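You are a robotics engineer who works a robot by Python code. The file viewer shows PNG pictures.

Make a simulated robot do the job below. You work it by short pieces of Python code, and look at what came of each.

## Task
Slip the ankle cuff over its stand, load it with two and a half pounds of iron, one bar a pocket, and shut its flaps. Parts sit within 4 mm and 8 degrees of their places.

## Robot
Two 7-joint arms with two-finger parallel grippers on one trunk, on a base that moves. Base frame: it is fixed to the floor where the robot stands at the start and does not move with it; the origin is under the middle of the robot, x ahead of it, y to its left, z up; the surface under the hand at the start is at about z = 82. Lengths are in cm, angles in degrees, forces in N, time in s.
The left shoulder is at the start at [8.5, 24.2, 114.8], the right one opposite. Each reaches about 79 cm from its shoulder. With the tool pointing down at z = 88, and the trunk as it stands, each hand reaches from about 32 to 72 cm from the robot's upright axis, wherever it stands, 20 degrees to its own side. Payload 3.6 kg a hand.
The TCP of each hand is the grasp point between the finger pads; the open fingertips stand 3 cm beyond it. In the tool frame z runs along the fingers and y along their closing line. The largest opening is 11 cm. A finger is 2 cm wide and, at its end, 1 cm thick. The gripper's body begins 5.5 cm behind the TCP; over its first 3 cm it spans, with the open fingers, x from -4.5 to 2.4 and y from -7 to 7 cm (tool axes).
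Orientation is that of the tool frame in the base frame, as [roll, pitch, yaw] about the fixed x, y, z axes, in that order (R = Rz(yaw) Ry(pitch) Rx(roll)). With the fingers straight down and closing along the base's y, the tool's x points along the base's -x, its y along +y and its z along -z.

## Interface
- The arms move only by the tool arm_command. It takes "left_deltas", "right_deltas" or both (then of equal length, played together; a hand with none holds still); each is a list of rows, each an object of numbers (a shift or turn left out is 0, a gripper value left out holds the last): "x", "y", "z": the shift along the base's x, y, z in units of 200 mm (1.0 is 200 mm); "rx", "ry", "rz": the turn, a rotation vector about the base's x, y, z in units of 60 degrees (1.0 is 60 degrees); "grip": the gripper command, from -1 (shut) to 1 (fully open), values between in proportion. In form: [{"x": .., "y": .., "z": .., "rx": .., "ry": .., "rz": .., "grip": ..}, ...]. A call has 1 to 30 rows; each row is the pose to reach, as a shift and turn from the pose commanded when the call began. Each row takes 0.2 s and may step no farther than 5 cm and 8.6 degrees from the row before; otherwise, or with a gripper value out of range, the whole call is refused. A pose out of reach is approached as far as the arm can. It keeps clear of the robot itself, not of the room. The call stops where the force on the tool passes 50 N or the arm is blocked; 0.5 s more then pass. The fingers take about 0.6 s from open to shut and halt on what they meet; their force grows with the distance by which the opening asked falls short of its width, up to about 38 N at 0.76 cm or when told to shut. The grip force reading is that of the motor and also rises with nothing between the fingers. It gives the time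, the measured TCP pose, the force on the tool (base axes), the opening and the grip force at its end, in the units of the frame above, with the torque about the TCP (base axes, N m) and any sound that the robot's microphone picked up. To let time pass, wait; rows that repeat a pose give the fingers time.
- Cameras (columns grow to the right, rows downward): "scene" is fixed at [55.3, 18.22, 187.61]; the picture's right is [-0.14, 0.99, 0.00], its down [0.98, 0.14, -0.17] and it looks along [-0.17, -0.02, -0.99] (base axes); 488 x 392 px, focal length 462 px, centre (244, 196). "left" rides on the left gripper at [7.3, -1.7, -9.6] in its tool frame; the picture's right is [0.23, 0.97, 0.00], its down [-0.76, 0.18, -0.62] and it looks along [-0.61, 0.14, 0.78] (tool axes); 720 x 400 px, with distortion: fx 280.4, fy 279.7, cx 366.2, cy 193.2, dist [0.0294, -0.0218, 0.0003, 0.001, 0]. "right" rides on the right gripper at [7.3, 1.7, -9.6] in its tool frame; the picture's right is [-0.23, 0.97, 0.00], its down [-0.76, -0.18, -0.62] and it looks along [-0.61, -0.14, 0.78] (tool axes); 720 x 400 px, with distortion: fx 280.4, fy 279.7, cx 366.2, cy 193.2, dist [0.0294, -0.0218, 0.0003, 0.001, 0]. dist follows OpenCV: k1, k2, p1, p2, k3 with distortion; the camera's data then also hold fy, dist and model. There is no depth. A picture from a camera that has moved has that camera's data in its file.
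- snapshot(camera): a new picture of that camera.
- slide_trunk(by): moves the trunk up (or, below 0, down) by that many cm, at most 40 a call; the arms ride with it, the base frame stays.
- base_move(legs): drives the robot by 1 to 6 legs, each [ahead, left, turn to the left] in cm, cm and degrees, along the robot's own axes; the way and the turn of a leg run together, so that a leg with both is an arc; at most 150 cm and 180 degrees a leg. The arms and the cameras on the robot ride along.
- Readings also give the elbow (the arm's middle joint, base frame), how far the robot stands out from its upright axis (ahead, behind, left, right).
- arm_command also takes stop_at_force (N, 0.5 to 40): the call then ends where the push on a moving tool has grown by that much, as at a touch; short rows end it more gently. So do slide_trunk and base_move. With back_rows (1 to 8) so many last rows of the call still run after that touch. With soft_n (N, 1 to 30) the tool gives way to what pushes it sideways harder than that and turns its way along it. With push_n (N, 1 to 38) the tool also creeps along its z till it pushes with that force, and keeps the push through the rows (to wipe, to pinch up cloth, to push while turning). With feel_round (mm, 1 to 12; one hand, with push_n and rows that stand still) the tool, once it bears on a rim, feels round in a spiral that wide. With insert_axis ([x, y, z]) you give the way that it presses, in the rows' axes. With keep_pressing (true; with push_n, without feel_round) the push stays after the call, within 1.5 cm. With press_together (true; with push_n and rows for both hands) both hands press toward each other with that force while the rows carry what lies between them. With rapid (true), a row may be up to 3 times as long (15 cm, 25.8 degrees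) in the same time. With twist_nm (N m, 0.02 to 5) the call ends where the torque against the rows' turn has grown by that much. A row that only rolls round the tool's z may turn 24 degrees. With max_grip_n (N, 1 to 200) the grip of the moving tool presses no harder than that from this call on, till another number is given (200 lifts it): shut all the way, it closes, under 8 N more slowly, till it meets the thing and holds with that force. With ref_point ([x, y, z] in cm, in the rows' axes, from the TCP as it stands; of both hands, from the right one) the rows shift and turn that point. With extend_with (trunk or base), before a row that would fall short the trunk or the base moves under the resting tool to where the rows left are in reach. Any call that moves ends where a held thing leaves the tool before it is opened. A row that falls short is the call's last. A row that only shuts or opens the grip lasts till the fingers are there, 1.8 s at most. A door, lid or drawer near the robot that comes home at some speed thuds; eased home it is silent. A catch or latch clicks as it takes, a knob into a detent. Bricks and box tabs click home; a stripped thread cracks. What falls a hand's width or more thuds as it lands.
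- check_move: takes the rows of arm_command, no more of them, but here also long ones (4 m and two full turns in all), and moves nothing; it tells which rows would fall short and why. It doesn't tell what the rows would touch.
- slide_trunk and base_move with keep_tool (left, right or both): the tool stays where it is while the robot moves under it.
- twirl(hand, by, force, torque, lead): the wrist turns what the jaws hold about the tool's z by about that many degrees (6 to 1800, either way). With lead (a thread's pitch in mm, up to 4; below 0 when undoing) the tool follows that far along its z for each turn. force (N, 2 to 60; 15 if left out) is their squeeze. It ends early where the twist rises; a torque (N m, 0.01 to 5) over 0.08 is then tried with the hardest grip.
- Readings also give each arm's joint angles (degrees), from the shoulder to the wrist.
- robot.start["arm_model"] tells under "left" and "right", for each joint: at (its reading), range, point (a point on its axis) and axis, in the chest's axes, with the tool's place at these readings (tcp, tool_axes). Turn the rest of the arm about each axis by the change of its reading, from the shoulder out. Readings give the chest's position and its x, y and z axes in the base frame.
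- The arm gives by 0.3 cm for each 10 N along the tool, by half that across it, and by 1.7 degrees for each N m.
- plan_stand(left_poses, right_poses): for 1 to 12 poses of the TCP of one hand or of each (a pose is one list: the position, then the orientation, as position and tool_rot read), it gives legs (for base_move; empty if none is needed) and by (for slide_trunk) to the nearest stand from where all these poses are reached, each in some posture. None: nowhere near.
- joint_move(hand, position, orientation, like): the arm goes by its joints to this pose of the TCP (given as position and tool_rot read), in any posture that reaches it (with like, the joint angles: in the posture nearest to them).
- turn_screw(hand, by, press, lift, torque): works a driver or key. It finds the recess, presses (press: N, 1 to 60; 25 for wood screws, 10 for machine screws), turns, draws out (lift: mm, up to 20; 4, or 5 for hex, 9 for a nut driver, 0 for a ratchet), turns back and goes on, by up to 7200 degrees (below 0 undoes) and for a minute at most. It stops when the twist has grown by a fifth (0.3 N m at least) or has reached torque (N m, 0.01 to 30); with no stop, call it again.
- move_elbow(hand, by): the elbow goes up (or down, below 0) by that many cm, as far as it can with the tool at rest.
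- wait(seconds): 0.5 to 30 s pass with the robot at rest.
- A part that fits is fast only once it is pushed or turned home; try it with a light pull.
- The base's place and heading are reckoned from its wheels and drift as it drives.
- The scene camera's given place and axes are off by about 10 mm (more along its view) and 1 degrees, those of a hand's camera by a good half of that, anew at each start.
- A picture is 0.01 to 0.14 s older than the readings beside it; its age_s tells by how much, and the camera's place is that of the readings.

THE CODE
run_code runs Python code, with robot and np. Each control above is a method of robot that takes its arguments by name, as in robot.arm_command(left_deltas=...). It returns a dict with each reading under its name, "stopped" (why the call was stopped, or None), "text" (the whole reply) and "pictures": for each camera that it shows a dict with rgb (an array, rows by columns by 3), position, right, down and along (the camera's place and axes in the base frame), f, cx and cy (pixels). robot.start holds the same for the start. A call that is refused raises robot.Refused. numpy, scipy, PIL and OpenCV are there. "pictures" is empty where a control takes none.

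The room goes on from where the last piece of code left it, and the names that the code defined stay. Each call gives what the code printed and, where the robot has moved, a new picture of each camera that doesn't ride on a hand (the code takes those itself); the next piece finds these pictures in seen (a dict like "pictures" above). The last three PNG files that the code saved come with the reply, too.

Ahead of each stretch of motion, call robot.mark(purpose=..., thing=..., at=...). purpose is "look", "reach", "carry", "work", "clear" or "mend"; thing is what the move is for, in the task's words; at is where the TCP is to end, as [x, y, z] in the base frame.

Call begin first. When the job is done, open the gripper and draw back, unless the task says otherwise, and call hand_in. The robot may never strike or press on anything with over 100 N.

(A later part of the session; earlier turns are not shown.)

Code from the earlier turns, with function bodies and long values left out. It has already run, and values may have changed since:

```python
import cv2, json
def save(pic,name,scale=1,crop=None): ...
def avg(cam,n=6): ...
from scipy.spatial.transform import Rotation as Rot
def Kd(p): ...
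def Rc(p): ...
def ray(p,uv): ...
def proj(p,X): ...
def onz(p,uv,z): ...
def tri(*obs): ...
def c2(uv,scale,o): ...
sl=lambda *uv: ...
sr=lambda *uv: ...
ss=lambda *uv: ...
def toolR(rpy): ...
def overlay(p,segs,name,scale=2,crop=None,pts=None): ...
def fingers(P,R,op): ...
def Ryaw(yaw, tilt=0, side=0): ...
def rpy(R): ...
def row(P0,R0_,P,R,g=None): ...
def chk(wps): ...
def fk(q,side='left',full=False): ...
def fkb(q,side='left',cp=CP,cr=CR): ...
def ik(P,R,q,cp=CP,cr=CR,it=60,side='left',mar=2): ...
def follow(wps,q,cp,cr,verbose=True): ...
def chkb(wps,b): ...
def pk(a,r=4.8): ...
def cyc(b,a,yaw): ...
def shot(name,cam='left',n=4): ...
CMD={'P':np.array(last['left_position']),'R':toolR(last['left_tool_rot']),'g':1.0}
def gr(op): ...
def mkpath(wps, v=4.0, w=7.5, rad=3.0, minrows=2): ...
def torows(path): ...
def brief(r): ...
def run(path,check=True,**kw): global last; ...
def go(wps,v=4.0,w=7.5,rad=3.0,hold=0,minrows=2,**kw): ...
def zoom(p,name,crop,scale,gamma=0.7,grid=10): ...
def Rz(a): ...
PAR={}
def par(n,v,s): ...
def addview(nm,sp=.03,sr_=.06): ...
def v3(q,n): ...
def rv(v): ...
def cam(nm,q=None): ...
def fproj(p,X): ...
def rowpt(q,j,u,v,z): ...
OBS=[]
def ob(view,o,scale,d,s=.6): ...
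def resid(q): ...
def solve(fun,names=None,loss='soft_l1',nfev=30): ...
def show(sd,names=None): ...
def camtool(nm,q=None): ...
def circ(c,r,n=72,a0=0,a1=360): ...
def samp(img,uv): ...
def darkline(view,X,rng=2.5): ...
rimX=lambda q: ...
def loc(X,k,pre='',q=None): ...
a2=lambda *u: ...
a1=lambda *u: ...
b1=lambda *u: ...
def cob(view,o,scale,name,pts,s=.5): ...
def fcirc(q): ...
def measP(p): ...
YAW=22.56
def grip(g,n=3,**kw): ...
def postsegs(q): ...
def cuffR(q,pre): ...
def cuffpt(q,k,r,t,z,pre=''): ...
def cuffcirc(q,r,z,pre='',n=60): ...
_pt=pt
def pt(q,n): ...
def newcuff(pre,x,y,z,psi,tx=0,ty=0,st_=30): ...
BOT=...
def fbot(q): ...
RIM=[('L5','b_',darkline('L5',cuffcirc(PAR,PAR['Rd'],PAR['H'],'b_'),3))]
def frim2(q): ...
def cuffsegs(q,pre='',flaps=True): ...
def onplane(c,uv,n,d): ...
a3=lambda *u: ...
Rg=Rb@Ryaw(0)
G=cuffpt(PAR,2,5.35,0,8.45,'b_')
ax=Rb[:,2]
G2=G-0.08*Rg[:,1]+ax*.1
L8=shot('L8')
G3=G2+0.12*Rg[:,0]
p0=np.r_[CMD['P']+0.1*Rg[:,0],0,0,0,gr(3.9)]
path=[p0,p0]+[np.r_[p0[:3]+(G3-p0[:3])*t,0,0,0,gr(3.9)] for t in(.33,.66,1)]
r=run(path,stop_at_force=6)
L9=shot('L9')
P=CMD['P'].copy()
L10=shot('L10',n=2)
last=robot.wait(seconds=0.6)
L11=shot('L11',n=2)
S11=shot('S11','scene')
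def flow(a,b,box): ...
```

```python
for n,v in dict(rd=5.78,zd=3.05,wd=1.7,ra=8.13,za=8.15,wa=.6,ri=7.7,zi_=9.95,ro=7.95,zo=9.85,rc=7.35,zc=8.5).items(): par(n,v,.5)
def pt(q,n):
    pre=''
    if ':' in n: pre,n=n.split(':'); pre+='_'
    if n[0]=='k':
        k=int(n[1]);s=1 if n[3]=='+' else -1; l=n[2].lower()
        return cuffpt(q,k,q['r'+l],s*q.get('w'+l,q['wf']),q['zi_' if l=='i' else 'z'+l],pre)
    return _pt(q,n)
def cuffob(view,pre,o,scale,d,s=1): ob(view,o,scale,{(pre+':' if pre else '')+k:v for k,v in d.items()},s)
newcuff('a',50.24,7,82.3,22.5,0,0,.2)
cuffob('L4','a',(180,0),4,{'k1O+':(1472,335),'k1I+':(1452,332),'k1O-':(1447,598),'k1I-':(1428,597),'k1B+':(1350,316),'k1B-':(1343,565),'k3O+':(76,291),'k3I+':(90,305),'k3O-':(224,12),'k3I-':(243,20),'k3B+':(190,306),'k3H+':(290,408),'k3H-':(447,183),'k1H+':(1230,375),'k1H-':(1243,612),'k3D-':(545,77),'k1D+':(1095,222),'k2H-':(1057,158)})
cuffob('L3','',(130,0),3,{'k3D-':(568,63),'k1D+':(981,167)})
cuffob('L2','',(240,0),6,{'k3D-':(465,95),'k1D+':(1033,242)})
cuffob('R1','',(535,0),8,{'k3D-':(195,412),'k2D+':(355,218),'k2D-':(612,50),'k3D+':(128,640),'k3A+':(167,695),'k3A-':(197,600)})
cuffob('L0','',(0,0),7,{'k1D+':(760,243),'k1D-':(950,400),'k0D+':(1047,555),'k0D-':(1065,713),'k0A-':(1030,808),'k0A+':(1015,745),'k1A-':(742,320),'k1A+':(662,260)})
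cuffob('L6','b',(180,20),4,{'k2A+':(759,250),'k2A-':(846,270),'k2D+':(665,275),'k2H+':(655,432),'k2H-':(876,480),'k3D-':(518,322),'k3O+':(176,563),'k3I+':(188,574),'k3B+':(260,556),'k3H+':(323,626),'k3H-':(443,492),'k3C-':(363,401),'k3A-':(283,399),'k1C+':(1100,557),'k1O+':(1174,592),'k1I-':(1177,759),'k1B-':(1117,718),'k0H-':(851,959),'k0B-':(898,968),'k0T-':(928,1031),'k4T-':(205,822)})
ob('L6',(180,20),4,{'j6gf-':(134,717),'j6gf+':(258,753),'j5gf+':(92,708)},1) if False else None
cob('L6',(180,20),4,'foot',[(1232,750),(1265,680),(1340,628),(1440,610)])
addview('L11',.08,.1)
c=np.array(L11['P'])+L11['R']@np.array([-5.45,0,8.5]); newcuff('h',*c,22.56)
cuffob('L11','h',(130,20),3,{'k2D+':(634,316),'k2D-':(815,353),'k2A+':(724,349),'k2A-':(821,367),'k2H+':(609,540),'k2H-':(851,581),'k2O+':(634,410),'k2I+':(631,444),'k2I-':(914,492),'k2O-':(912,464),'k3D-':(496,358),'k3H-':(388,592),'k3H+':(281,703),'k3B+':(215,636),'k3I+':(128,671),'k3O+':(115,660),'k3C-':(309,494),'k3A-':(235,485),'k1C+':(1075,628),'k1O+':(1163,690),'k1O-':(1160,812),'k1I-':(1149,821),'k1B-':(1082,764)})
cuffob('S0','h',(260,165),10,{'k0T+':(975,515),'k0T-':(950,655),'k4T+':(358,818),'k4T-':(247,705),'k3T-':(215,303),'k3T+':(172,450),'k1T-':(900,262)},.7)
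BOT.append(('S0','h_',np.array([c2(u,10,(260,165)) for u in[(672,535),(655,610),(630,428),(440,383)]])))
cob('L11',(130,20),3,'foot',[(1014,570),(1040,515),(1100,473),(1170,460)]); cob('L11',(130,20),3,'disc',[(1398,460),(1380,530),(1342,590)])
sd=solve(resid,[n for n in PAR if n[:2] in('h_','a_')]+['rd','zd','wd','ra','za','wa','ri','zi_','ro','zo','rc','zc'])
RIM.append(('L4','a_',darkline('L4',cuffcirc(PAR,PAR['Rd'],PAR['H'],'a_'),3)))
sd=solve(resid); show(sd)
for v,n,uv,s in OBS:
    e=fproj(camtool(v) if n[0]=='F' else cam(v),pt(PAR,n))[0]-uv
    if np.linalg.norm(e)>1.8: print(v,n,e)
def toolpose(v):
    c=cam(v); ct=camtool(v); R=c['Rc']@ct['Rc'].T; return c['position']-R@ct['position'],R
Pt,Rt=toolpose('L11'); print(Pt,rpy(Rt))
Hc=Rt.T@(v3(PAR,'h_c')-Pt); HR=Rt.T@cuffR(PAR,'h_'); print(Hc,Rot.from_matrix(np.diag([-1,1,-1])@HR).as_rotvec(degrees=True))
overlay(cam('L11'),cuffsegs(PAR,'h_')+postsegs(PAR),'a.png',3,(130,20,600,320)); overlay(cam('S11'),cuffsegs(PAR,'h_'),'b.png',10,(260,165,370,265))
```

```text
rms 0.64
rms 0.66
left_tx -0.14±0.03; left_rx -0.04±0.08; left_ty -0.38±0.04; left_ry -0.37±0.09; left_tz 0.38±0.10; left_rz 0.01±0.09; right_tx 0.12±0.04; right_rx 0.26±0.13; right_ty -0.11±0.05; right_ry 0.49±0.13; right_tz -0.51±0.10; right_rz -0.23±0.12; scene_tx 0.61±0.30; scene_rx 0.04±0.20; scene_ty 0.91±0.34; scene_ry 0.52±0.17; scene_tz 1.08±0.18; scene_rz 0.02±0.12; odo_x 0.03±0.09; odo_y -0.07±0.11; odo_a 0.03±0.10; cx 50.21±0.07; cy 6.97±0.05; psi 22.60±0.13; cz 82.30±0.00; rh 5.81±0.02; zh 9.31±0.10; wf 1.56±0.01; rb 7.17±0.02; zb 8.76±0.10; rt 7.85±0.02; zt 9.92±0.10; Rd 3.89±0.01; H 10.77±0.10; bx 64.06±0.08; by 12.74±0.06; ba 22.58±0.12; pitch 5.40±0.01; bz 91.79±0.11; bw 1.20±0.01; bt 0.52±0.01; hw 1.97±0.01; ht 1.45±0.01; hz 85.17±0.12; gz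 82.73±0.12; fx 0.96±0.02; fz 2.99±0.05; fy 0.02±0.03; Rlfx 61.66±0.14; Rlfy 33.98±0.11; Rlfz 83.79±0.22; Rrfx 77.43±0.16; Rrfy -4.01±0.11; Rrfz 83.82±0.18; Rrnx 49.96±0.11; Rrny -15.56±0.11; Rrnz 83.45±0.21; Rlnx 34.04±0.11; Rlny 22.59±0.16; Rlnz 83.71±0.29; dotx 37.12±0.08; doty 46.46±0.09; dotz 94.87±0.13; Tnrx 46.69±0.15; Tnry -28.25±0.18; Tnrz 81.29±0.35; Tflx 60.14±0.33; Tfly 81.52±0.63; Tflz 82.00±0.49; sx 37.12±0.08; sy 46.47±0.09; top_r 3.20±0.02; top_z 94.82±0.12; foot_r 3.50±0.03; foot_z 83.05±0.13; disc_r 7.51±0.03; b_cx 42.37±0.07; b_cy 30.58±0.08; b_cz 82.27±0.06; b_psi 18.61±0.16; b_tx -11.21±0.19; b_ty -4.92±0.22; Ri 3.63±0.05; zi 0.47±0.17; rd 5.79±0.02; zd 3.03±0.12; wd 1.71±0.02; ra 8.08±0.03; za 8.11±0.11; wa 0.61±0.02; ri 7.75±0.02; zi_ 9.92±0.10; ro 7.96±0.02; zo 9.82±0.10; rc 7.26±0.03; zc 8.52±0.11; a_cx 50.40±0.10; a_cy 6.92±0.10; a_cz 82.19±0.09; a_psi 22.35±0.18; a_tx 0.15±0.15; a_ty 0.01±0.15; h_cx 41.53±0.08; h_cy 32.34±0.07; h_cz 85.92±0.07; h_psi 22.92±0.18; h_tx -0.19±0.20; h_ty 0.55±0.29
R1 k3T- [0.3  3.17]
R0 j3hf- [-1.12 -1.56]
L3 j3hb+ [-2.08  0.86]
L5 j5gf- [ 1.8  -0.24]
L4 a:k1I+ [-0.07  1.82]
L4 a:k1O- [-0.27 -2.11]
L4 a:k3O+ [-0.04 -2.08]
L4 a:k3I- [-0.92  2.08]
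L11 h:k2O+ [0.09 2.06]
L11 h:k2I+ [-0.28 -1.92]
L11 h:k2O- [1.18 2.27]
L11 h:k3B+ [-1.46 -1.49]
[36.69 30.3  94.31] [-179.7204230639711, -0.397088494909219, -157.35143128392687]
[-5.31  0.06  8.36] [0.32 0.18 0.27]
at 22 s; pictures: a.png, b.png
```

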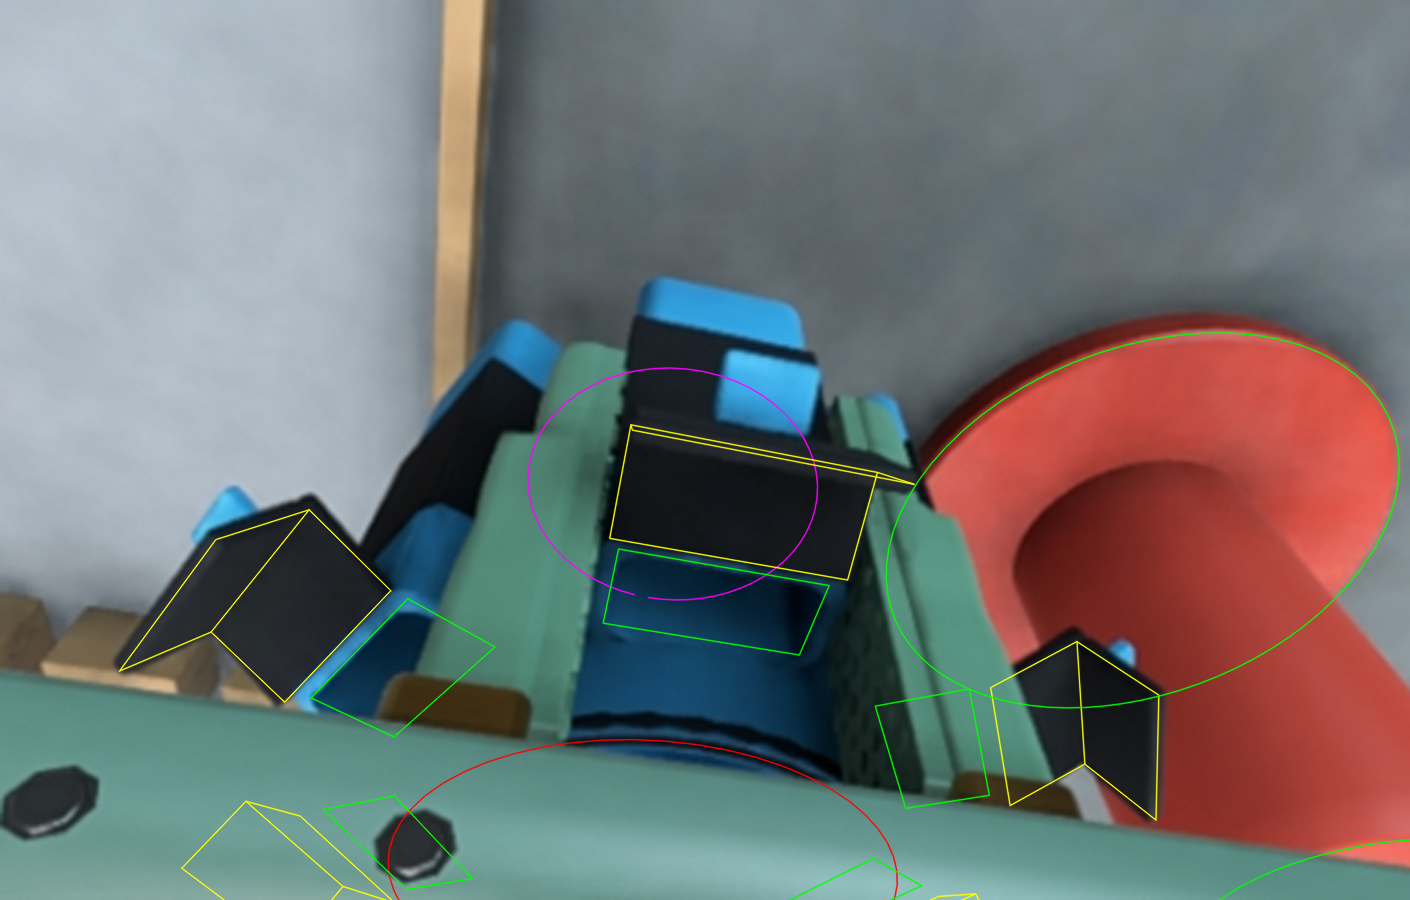

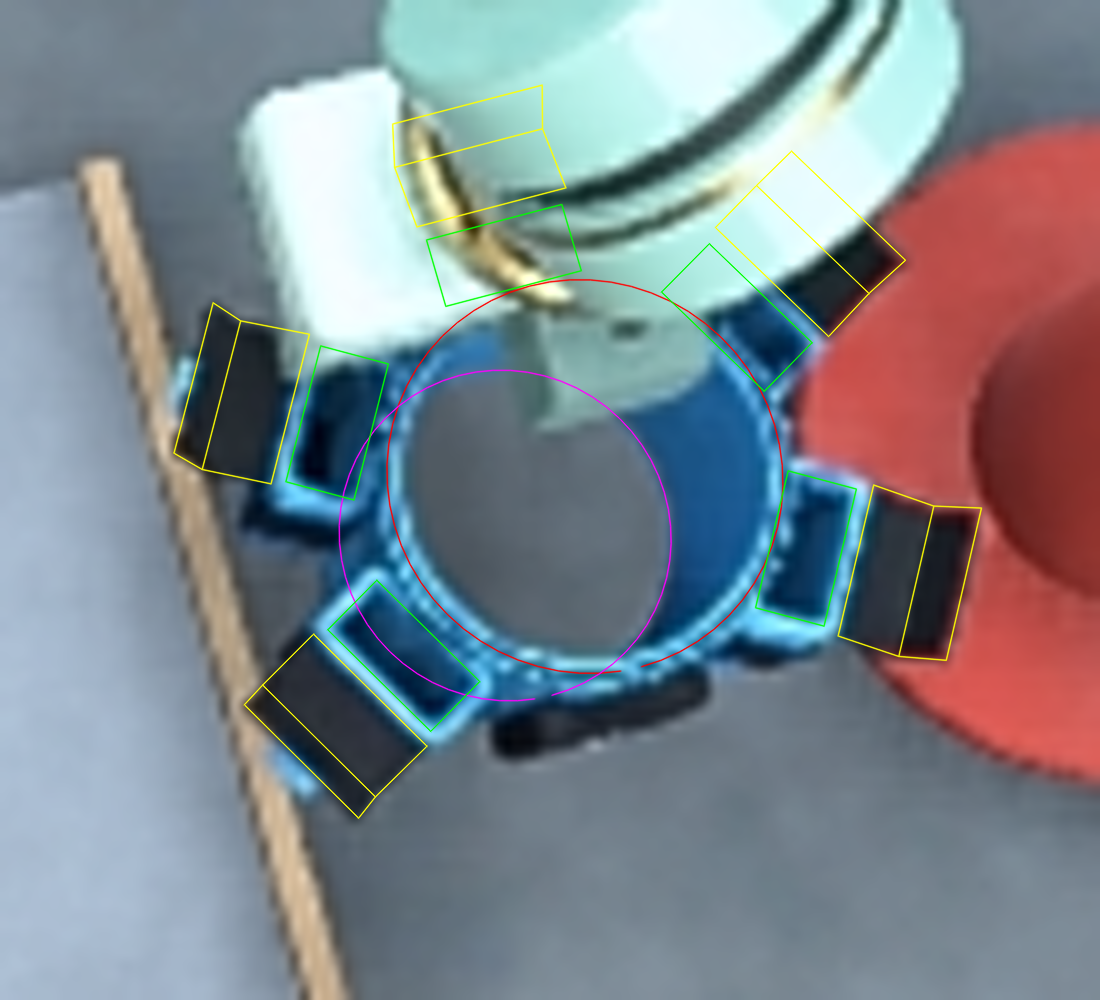

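```python
CMD['P']=(Pt+measP(L11))/2; CMD['R']=Rt
Rtgt=Rz(22.6)@HR.T
Pseat=np.array([PAR['sx'],PAR['sy'],PAR['foot_z']-PAR['zi']])-Rtgt@Hc; print(Pseat,rpy(Rtgt))
robot.mark(purpose='carry',thing='ankle cuff',at=Pseat.tolist())
P=CMD['P'].copy()
go([((P[0]-.2,P[1]+.5,105.5),Rtgt),((Pseat[0],Pseat[1],105.2),Rtgt),((Pseat[0],Pseat[1],103.7),Rtgt)],v=2.8,rad=[4,1.2])
L12=shot('L12'); addview('L12',.08,.1); S12=shot('S12','scene'); print(measP(L12),rpy(L12['R']))
print([flow(L11,L12,bx) for bx in [(345,120,395,132),(360,135,405,165),(330,195,415,235)]])
def held(pre,view):
    P,R=toolpose(view); c=P+R@Hc; M_=R@HR; z=M_[:,2]; t=np.cross([0,0,1],z); t=np.degrees(t); psi=np.degrees(np.arctan2(*(rv(t).T@M_)[[1,0],0]))
    newcuff(pre,*c,psi,t[0],t[1]); print(pre,c,psi,t)
held('i','L12')
overlay(cam('L12'),cuffsegs(PAR,'i_')+postsegs(PAR),'a.png',3,(130,0,600,320)); overlay(cam('S12'),cuffsegs(PAR,'i_')+postsegs(PAR),'b.png',9,(330,145,450,255))
```

```text
[32.2  44.43 90.92] [-179.6802784882305, 0.18375841202905388, -157.66926586356723]
t 24.3 P [32.07, 44.28, 103.75] rot [179.9, 0.5, -157.7] F [-0.7, 0.6, -0.6] T [-0.06, 0.08, 0.03] op 3.38 gf 38.5 q [69.8, 120.4, -62.7, 96.6, 138.7, -106.8, 36.4] chest [14.48, -20.62, 115.35] stopped None
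   >> left joints allow a turn about the tool's z of: [250.0, -170.0]
[ 32.13  44.41 103.8 ] [179.89999999999998, 0.49999999999999434, -157.7]
[(array([-0.49, -0.09]), 0.998), (array([-0.1 , -0.02]), 0.997), (array([-0.15, -0.08]), 0.959)]
i [37.17 46.54 95.53] 22.459965520915507 [ 0.25 -0.21  0.  ]
at 24 s; pictures: scene, a.png, b.png
```

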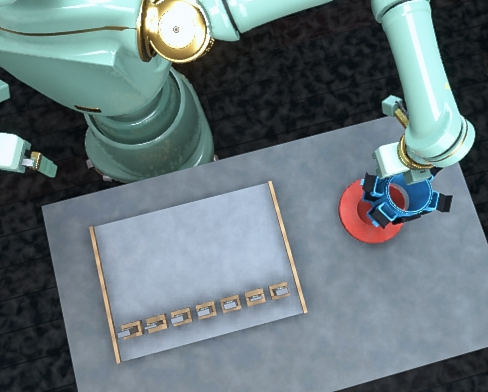

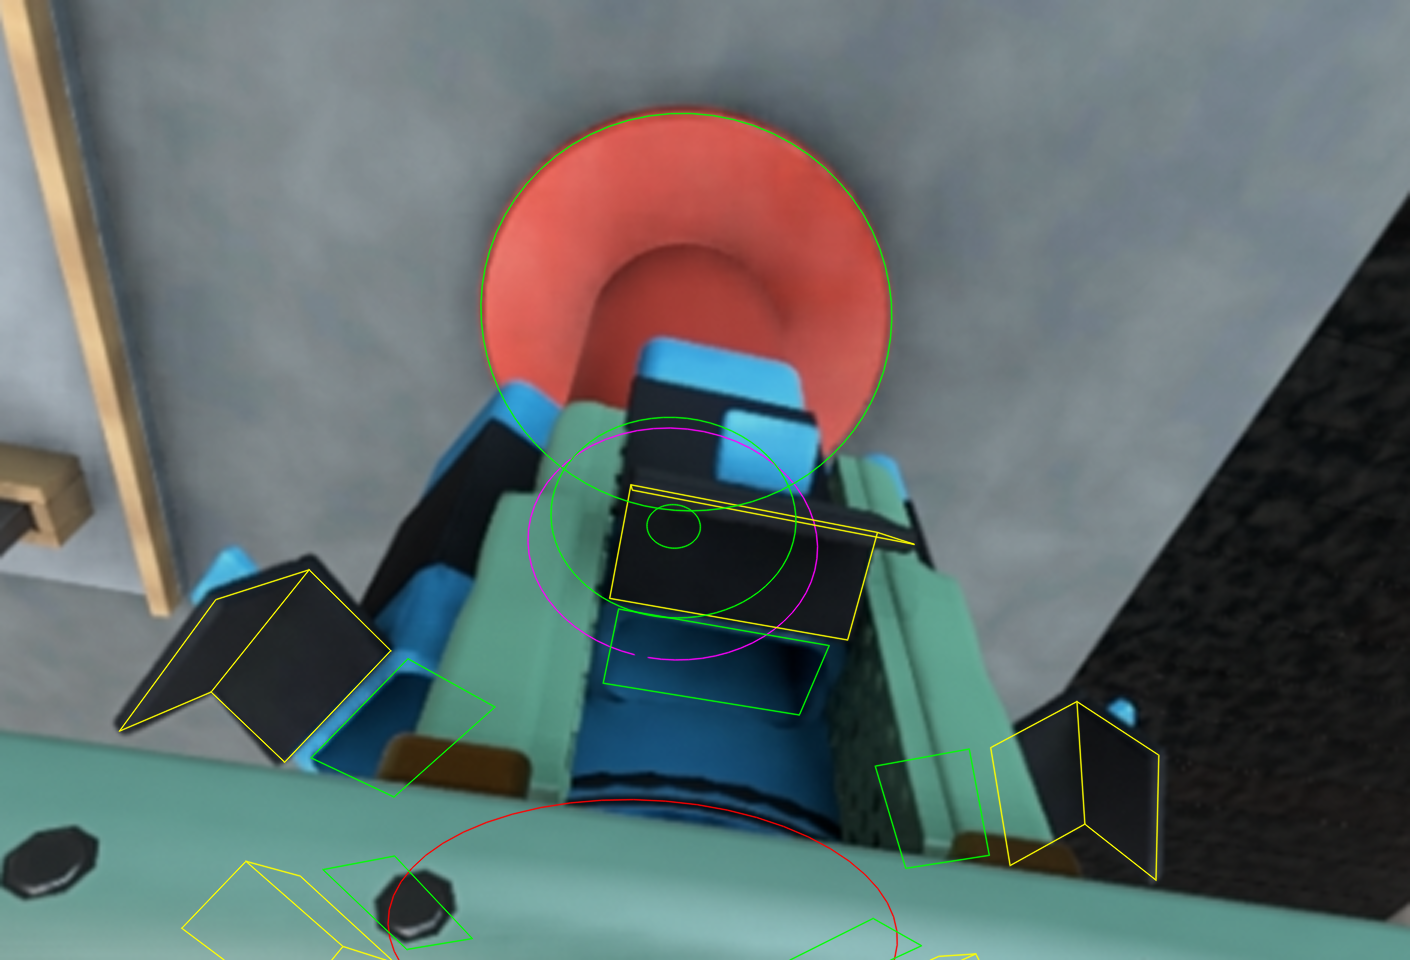

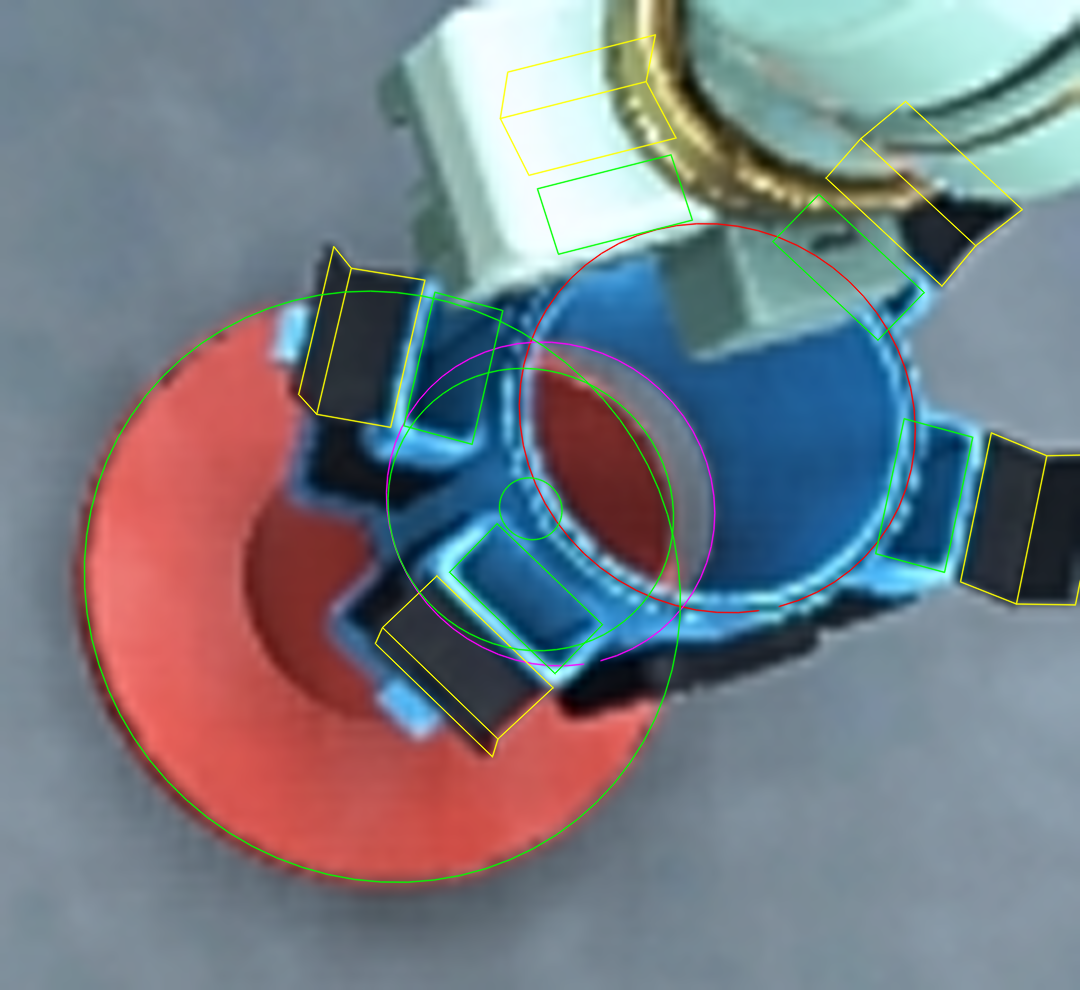

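```python
r=go([((Pseat[0],Pseat[1],Pseat[2]-.3),CMD['R'])],v=1.2,stop_at_force=8)
L13=shot('L13'); addview('L13',.08,.1); S13=shot('S13','scene'); print(measP(L13),rpy(L13['R']))
print([flow(L12,L13,bx) for bx in [(345,120,395,132),(360,135,405,165),(330,195,415,235)]])
held('i','L13')
overlay(cam('L13'),cuffsegs(PAR,'i_')+postsegs(PAR),'a.png',3,(130,0,600,320)); overlay(cam('S13'),cuffsegs(PAR,'i_')+postsegs(PAR),'b.png',9,(330,145,450,255))
```

```text
t 30.4 P [32.14, 44.48, 91.12] rot [179.9, 0.6, -157.7] F [-0.3, -0.3, 3.0] T [-0.07, 0.02, 0.02] op 3.38 gf 37.7 q [77.0, 115.5, -87.0, 97.7, 121.6, -83.1, 27.9] chest [14.46, -20.67, 115.34] stopped stopped in row 13 (left hand): the force on the tool changed by as much as was asked; the commanded pose now lies on the row's line, as far along as the tool got
   >> left joints allow a turn about the tool's z of: [210.0, -180.0]
   >> stopped in row 13 (left hand): the force on the tool changed by as much as was asked; the commanded pose now lies on the row's line, as far along as the tool got
[32.16 44.49 91.11] [179.89999999999998, 0.6000000000000009, -157.7]
[(array([0.27, 0.31]), 0.989), (array([-0.13,  0.04]), 0.979), (array([ 0.1, -0. ]), 0.973)]
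i [37.16 46.55 82.78] 22.532093871747897 [ 0.36 -0.28  0.  ]
at 30 s; pictures: scene, a.png, b.png
```

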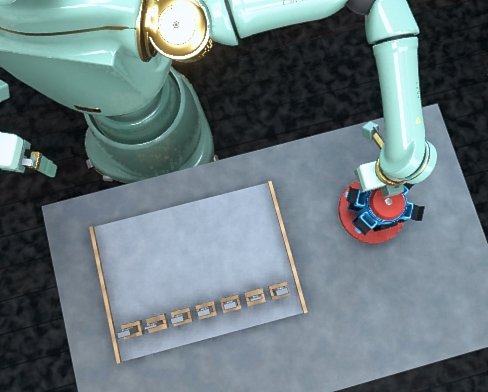

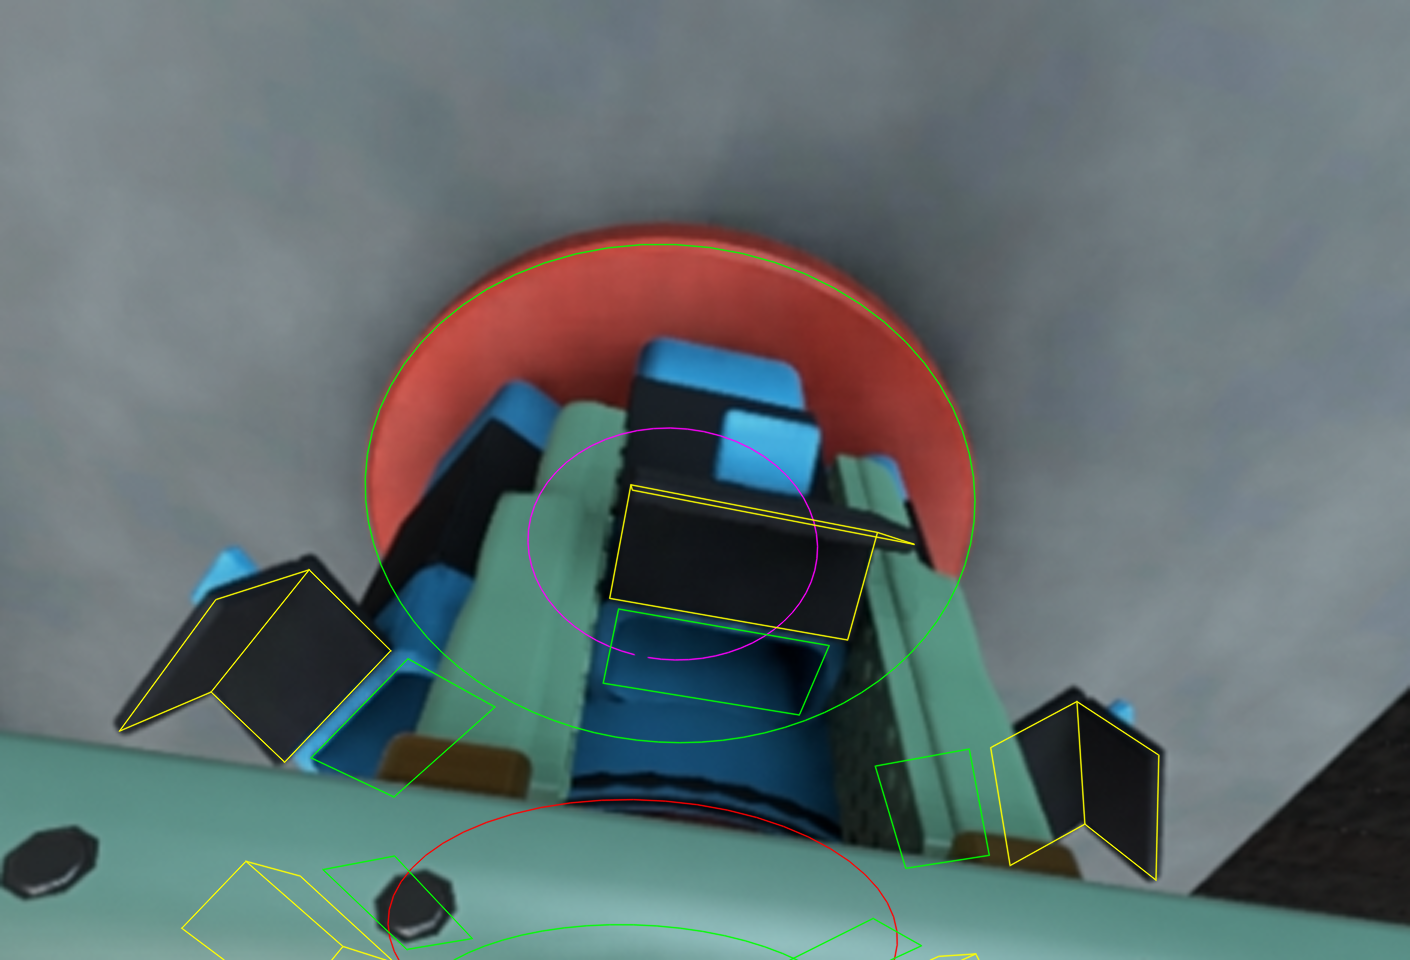

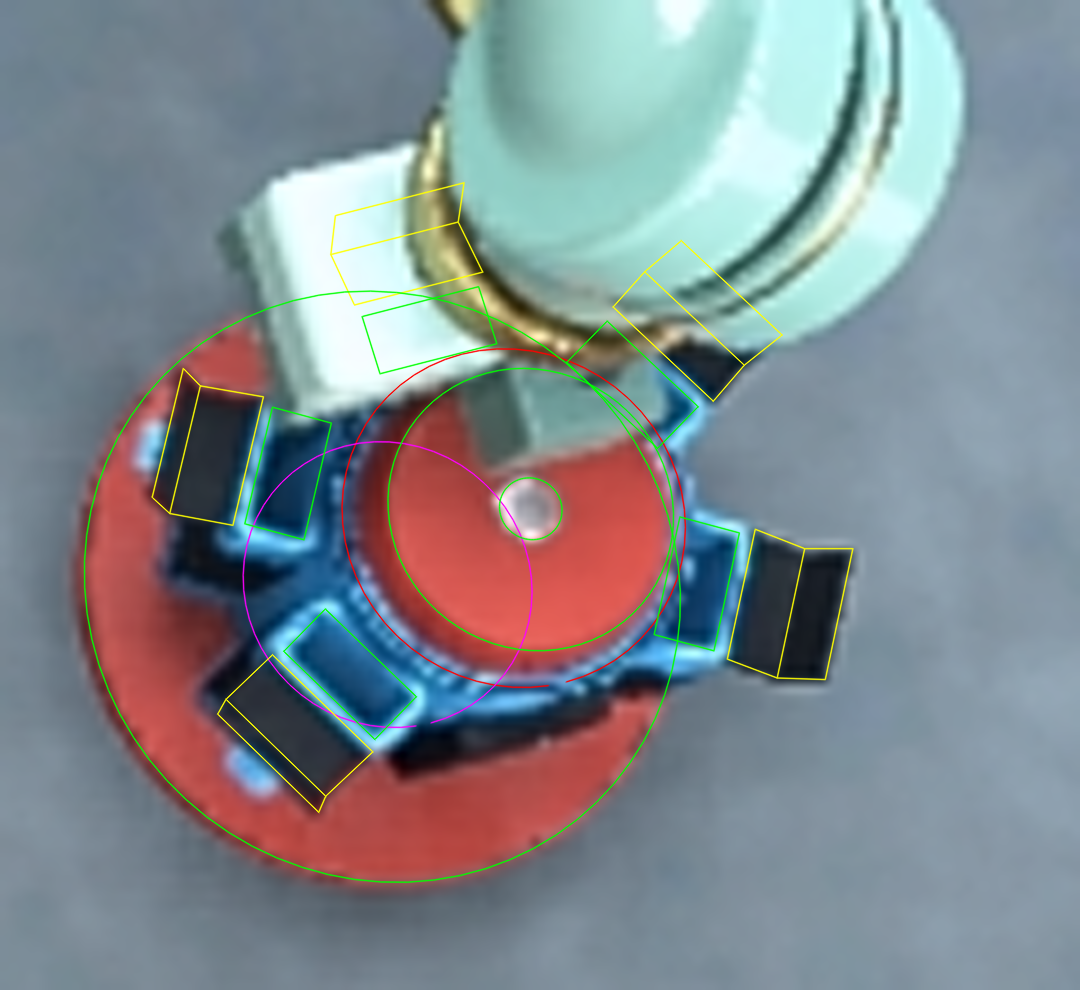

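```python
CMD['P']=measP(L13); CMD['R']=L13['R']
P=CMD['P'].copy(); BA=PAR['ba']
robot.mark(purpose='clear',thing='ankle cuff',at=[P[0],P[1],100])
grip(gr(4.0),1)
DEP=2.3
def barG(j,off): # off: the bar's x in the tool frame
    return rowpt(PAR,j,off,0,PAR['bz']+3-DEP)
G=barG(6,-0.45); print(G)
robot.mark(purpose='reach',thing='0.5 LB iron bar',at=G.tolist())
go([((P[0],P[1],102),CMD['R'],gr(4.0)),((G[0],G[1],101),Ryaw(BA),gr(4.0)),((G[0],G[1],96.5),Ryaw(BA),gr(4.0))],v=3.6,rad=[3,3])
L14=shot('L14'); addview('L14',.08,.1); S14=shot('S14','scene'); print(measP(L14),CMD['P'])
def barsegs(q,j):
    t=q['bt']*(.5 if j in(1,5) else 1)
    top=[rowpt(q,j,a*t,b*q['bw'],q['bz']) for a,b in[(1,1),(1,-1),(-1,-1),(-1,1),(1,1)]]
    h=[rowpt(q,j,a*q['ht'],b*q['hw'],q['hz']) for a,b in[(1,1),(1,-1),(-1,-1),(-1,1),(1,1)]]
    return [top,(h,(0,255,0))]+[[rowpt(q,j,-t,b*q['bw'],z) for z in(q['bz'],q['hz'])] for b in(1,-1)]
overlay(cam('L14'),sum([barsegs(PAR,j) for j in range(2,7)],[]),'a.png',4,(130,20,520,270)); overlay(cam('S14'),cuffsegs(PAR,'i_')+postsegs(PAR),'b.png',9,(330,145,450,255))
```

```text
t 31.0 P [32.28, 44.57, 91.1] rot [-180.0, 0.5, -157.7] F [0.2, 0.1, 0.2] T [0.02, -0.01, 0.02] op 3.98 gf 0.0 q [77.0, 115.4, -87.0, 97.6, 121.7, -83.1, 27.8] chest [14.49, -20.63, 115.34] stopped None
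   >> left joints allow a turn about the tool's z of: [210.0, -180.0]
[57.43 27.53 92.49]
t 34.4 P [57.37, 27.51, 96.38] rot [180.0, -0.1, -157.3] F [-0.3, -0.6, 0.5] T [0.0, -0.04, -0.02] op 3.98 gf 0.0 q [64.1, 66.5, -39.6, 87.8, 124.7, -133.6, 85.7] chest [14.48, -20.55, 115.37] stopped None
   >> left joints allow a turn about the tool's z of: [270.0, -90.0]
[57.38 27.52 96.38] [57.43 27.53 96.5 ]
at 34 s; pictures: scene, a.png, b.png
```

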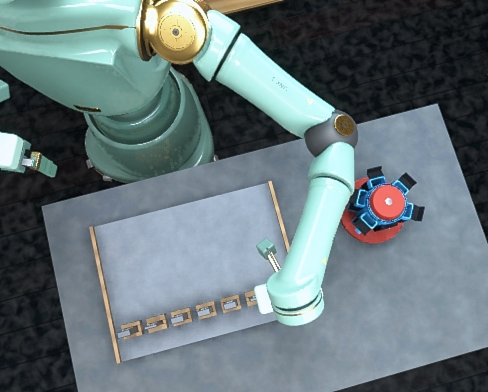

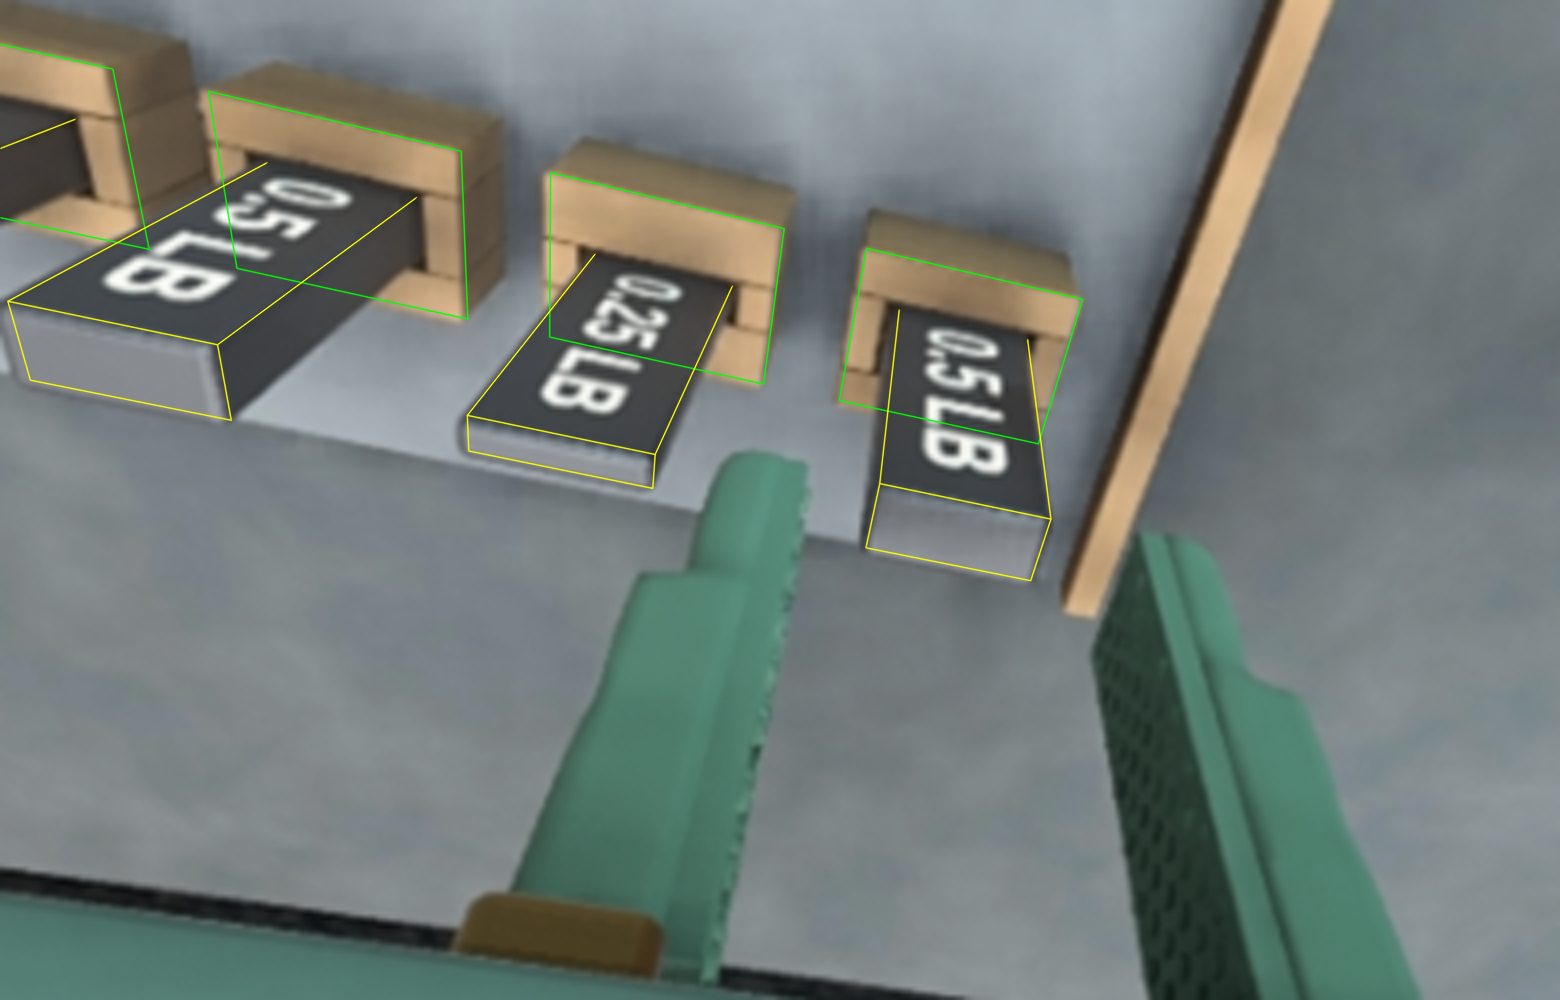

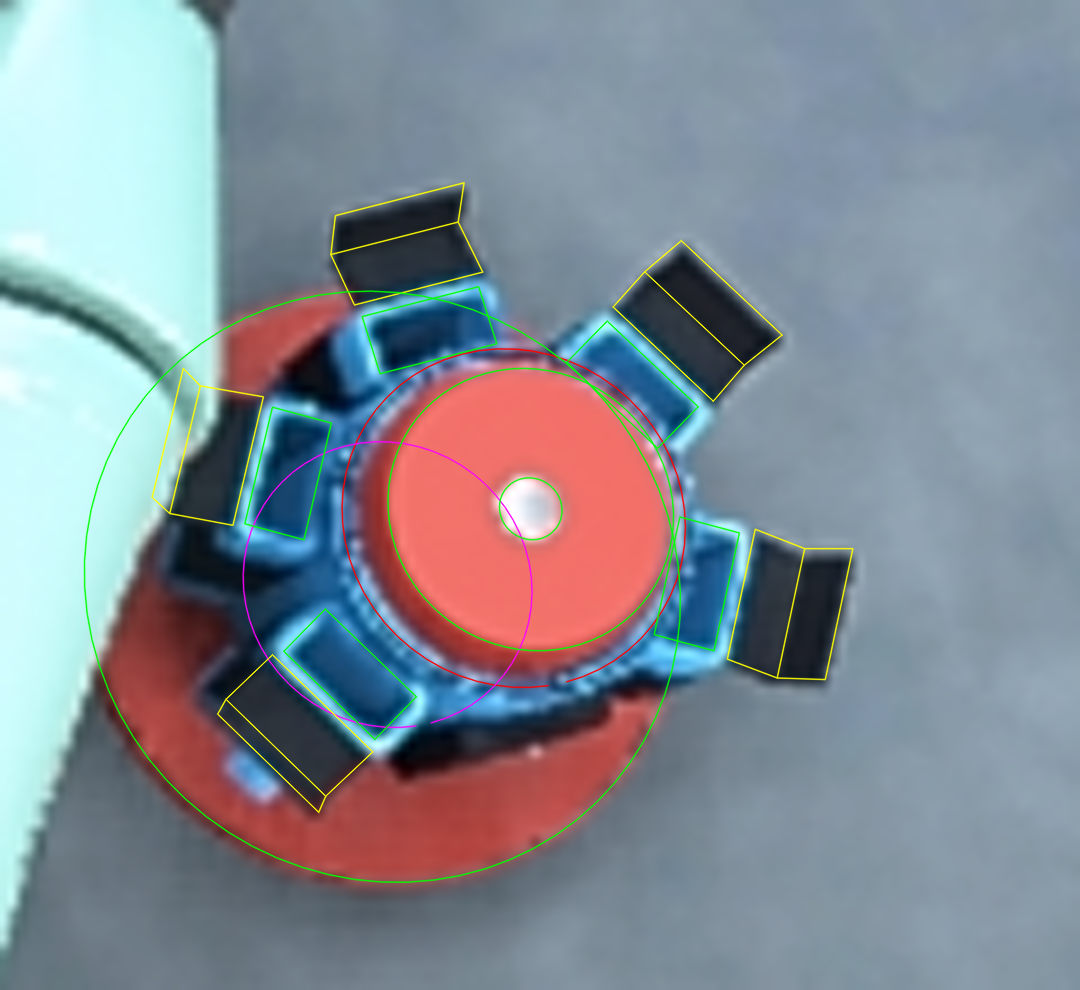

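```python
def sync(p,w=.5):
    CMD['P']=CMD['P']+w*(measP(p)-CMD['P']); CMD['R']=Rot.from_rotvec(w*Rot.from_matrix(p['R']@CMD['R'].T).as_rotvec()).as_matrix()@CMD['R']
sync(L14); DEP=2.4; G=barG(6,-0.45)
p=mkpath([(G,Ryaw(BA),gr(3.8))],v=2); run(p); print(last['left_elbow'])
grip(-1,1)
L15=shot('L15',n=2)
robot.mark(purpose='carry',thing='0.5 LB iron bar',at=cuffpt(PAR,2,5.27,0,12.5,'i_').tolist())
go([(G+[0,0,1.6],Ryaw(BA))],v=1.5)
L16=shot('L16',n=4)
print([flow(L15,L16,bx) for bx in [(355,125,395,160)]])
zoom(L15,'a.png',(300,60,440,200),7,.7);zoom(L16,'b.png',(300,60,440,200),7,.7)
```

```text
t 35.6 P [57.53, 27.4, 92.48] rot [-179.9, -0.3, -157.2] F [0.1, 0.3, -0.1] T [0.03, -0.01, 0.03] op 3.83 gf 0.1 q [57.9, 65.2, -37.9, 86.9, 117.5, -126.4, 80.1] chest [14.5, -20.55, 115.37] stopped None
   >> left joints allow a turn about the tool's z of: [270.0, -90.0]
[29.05, 30.94, 106.87]
t 36.4 P [57.37, 27.46, 92.49] rot [-179.8, -0.3, -157.2] F [-0.6, -0.1, 0.0] T [0.01, 0.02, 0.0] op 2.54 gf 38.1 q [58.0, 65.3, -37.9, 87.0, 117.7, -126.4, 80.2] chest [14.49, -20.55, 115.37] stopped None
   >> left joints allow a turn about the tool's z of: [270.0, -90.0]
t 37.4 P [57.4, 27.34, 93.88] rot [179.6, -0.4, -157.3] F [-0.9, 0.6, -3.1] T [0.14, 0.04, 0.05] op 2.54 gf 38.2 q [60.4, 65.8, -39.1, 87.6, 120.2, -129.0, 82.5] chest [14.5, -20.52, 115.37] stopped None
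   >> left joints allow a turn about the tool's z of: [270.0, -90.0]
[(array([-0.01, -0.01]), 0.978)]
at 37 s; pictures: scene, a.png, b.png
```

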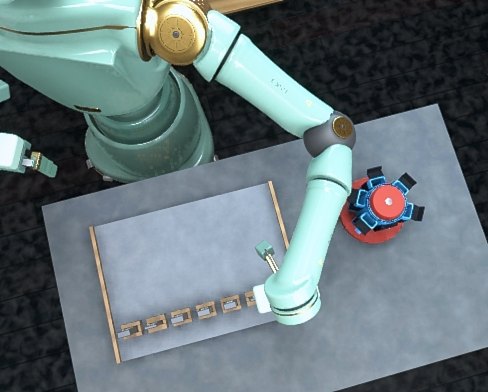

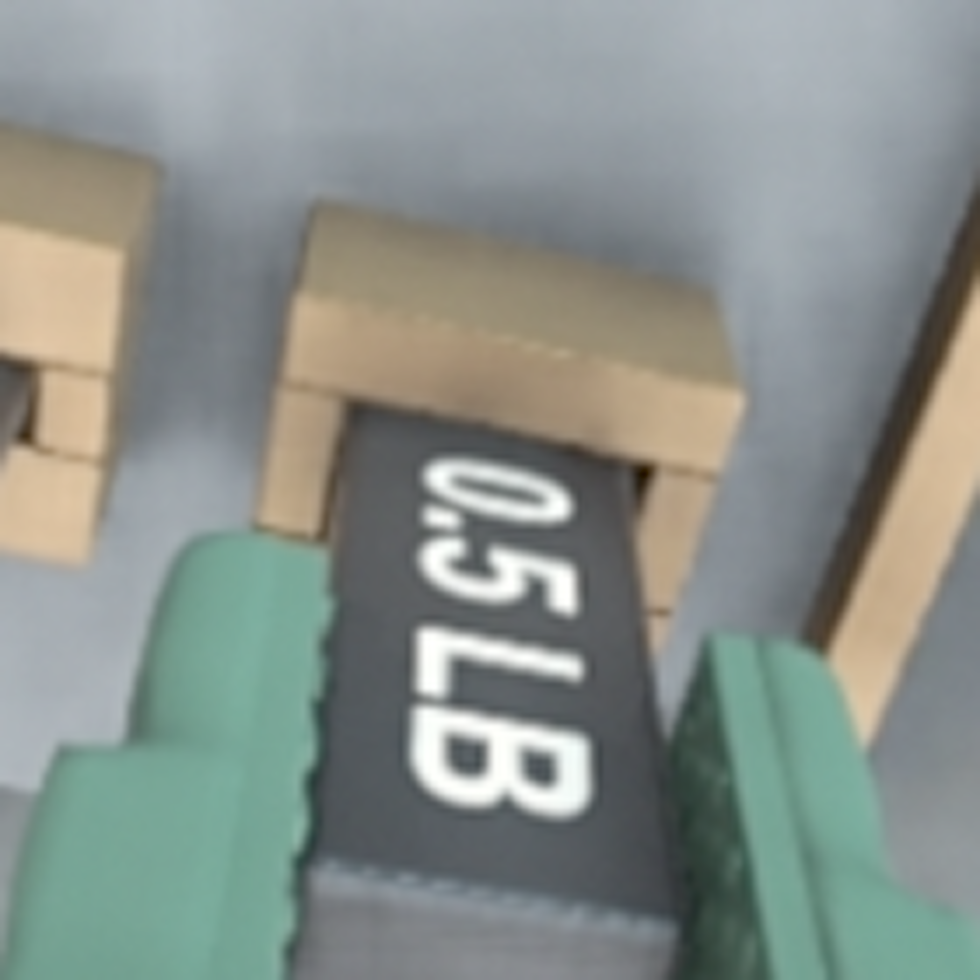

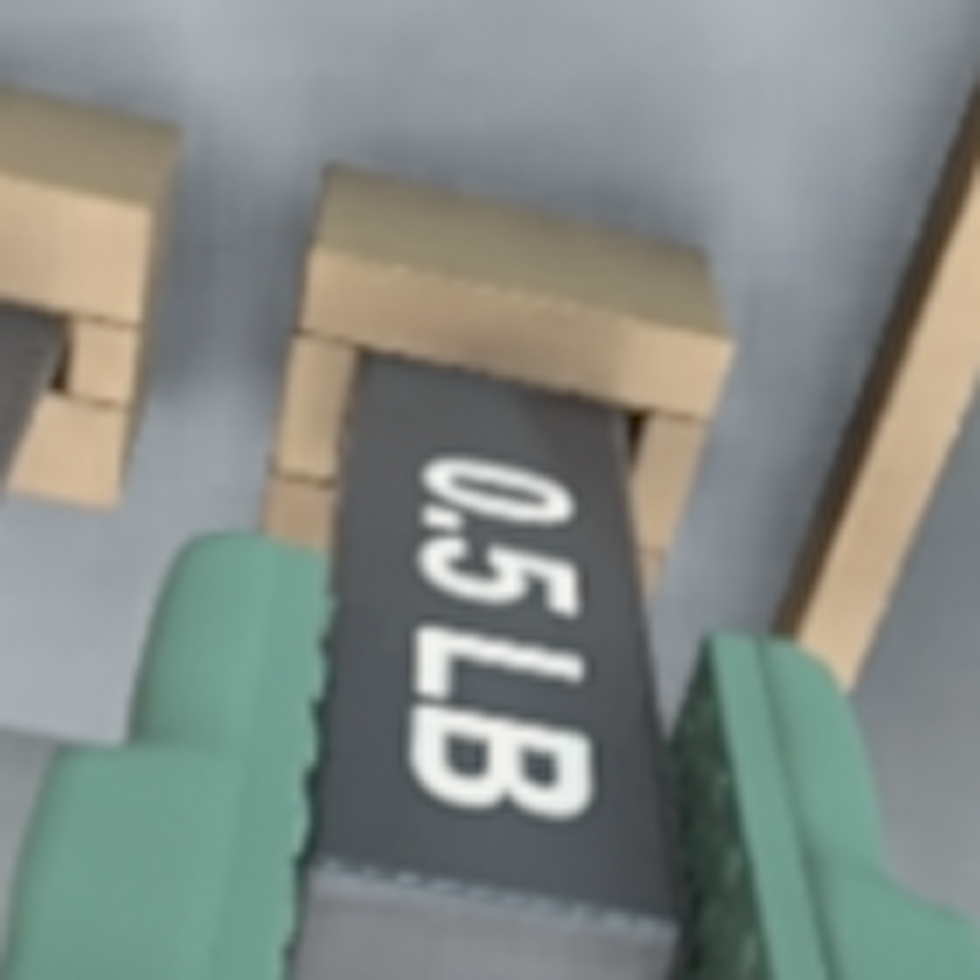

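```python
PAR['i_tx']=PAR['i_ty']=0; PAR['i_cx'],PAR['i_cy']=37.17,46.52
RP=4.82
def pocketP(k,off,z,pre='i_'): # off>0: the TCP lies outward of the bar
    p=cuffpt(PAR,k,RP+off,0,0,pre); p[2]=z; return p
T=pocketP(2,.45,103.9); P=CMD['P'].copy(); Rk=Ryaw(PAR['i_psi'])
go([((P[0],P[1],99),Ryaw(BA)),((P[0]*.65+T[0]*.35,P[1]*.65+T[1]*.35,107.2),Rk),((T[0],T[1],106.8),Rk),(T,Rk)],v=3.6,rad=[3,6,1.6])
L17=shot('L17'); addview('L17',.08,.1); print(measP(L17),CMD['P'],rpy(L17['R']))
overlay(cam('L17'),cuffsegs(PAR,'i_')+postsegs(PAR),'a.png',5,(230,0,500,200)); zoom(L17,'b.png',(320,50,430,205),8,.6)
```

```text
t 40.5 P [32.35, 44.44, 103.95] rot [-180.0, -0.1, -157.3] F [0.0, -0.2, -2.4] T [0.02, 0.05, 0.02] op 2.54 gf 37.8 q [84.6, 116.0, -67.7, 95.5, 138.9, -120.5, 45.6] chest [14.51, -20.54, 115.28] stopped None
   >> left joints allow a turn about the tool's z of: [250.0, -170.0]
[ 32.43  44.53 104.01] [ 32.3  44.5 103.9] [-180.0, -0.09999999999999377, -157.29999999999998]
at 40 s; pictures: scene, a.png, b.png
```

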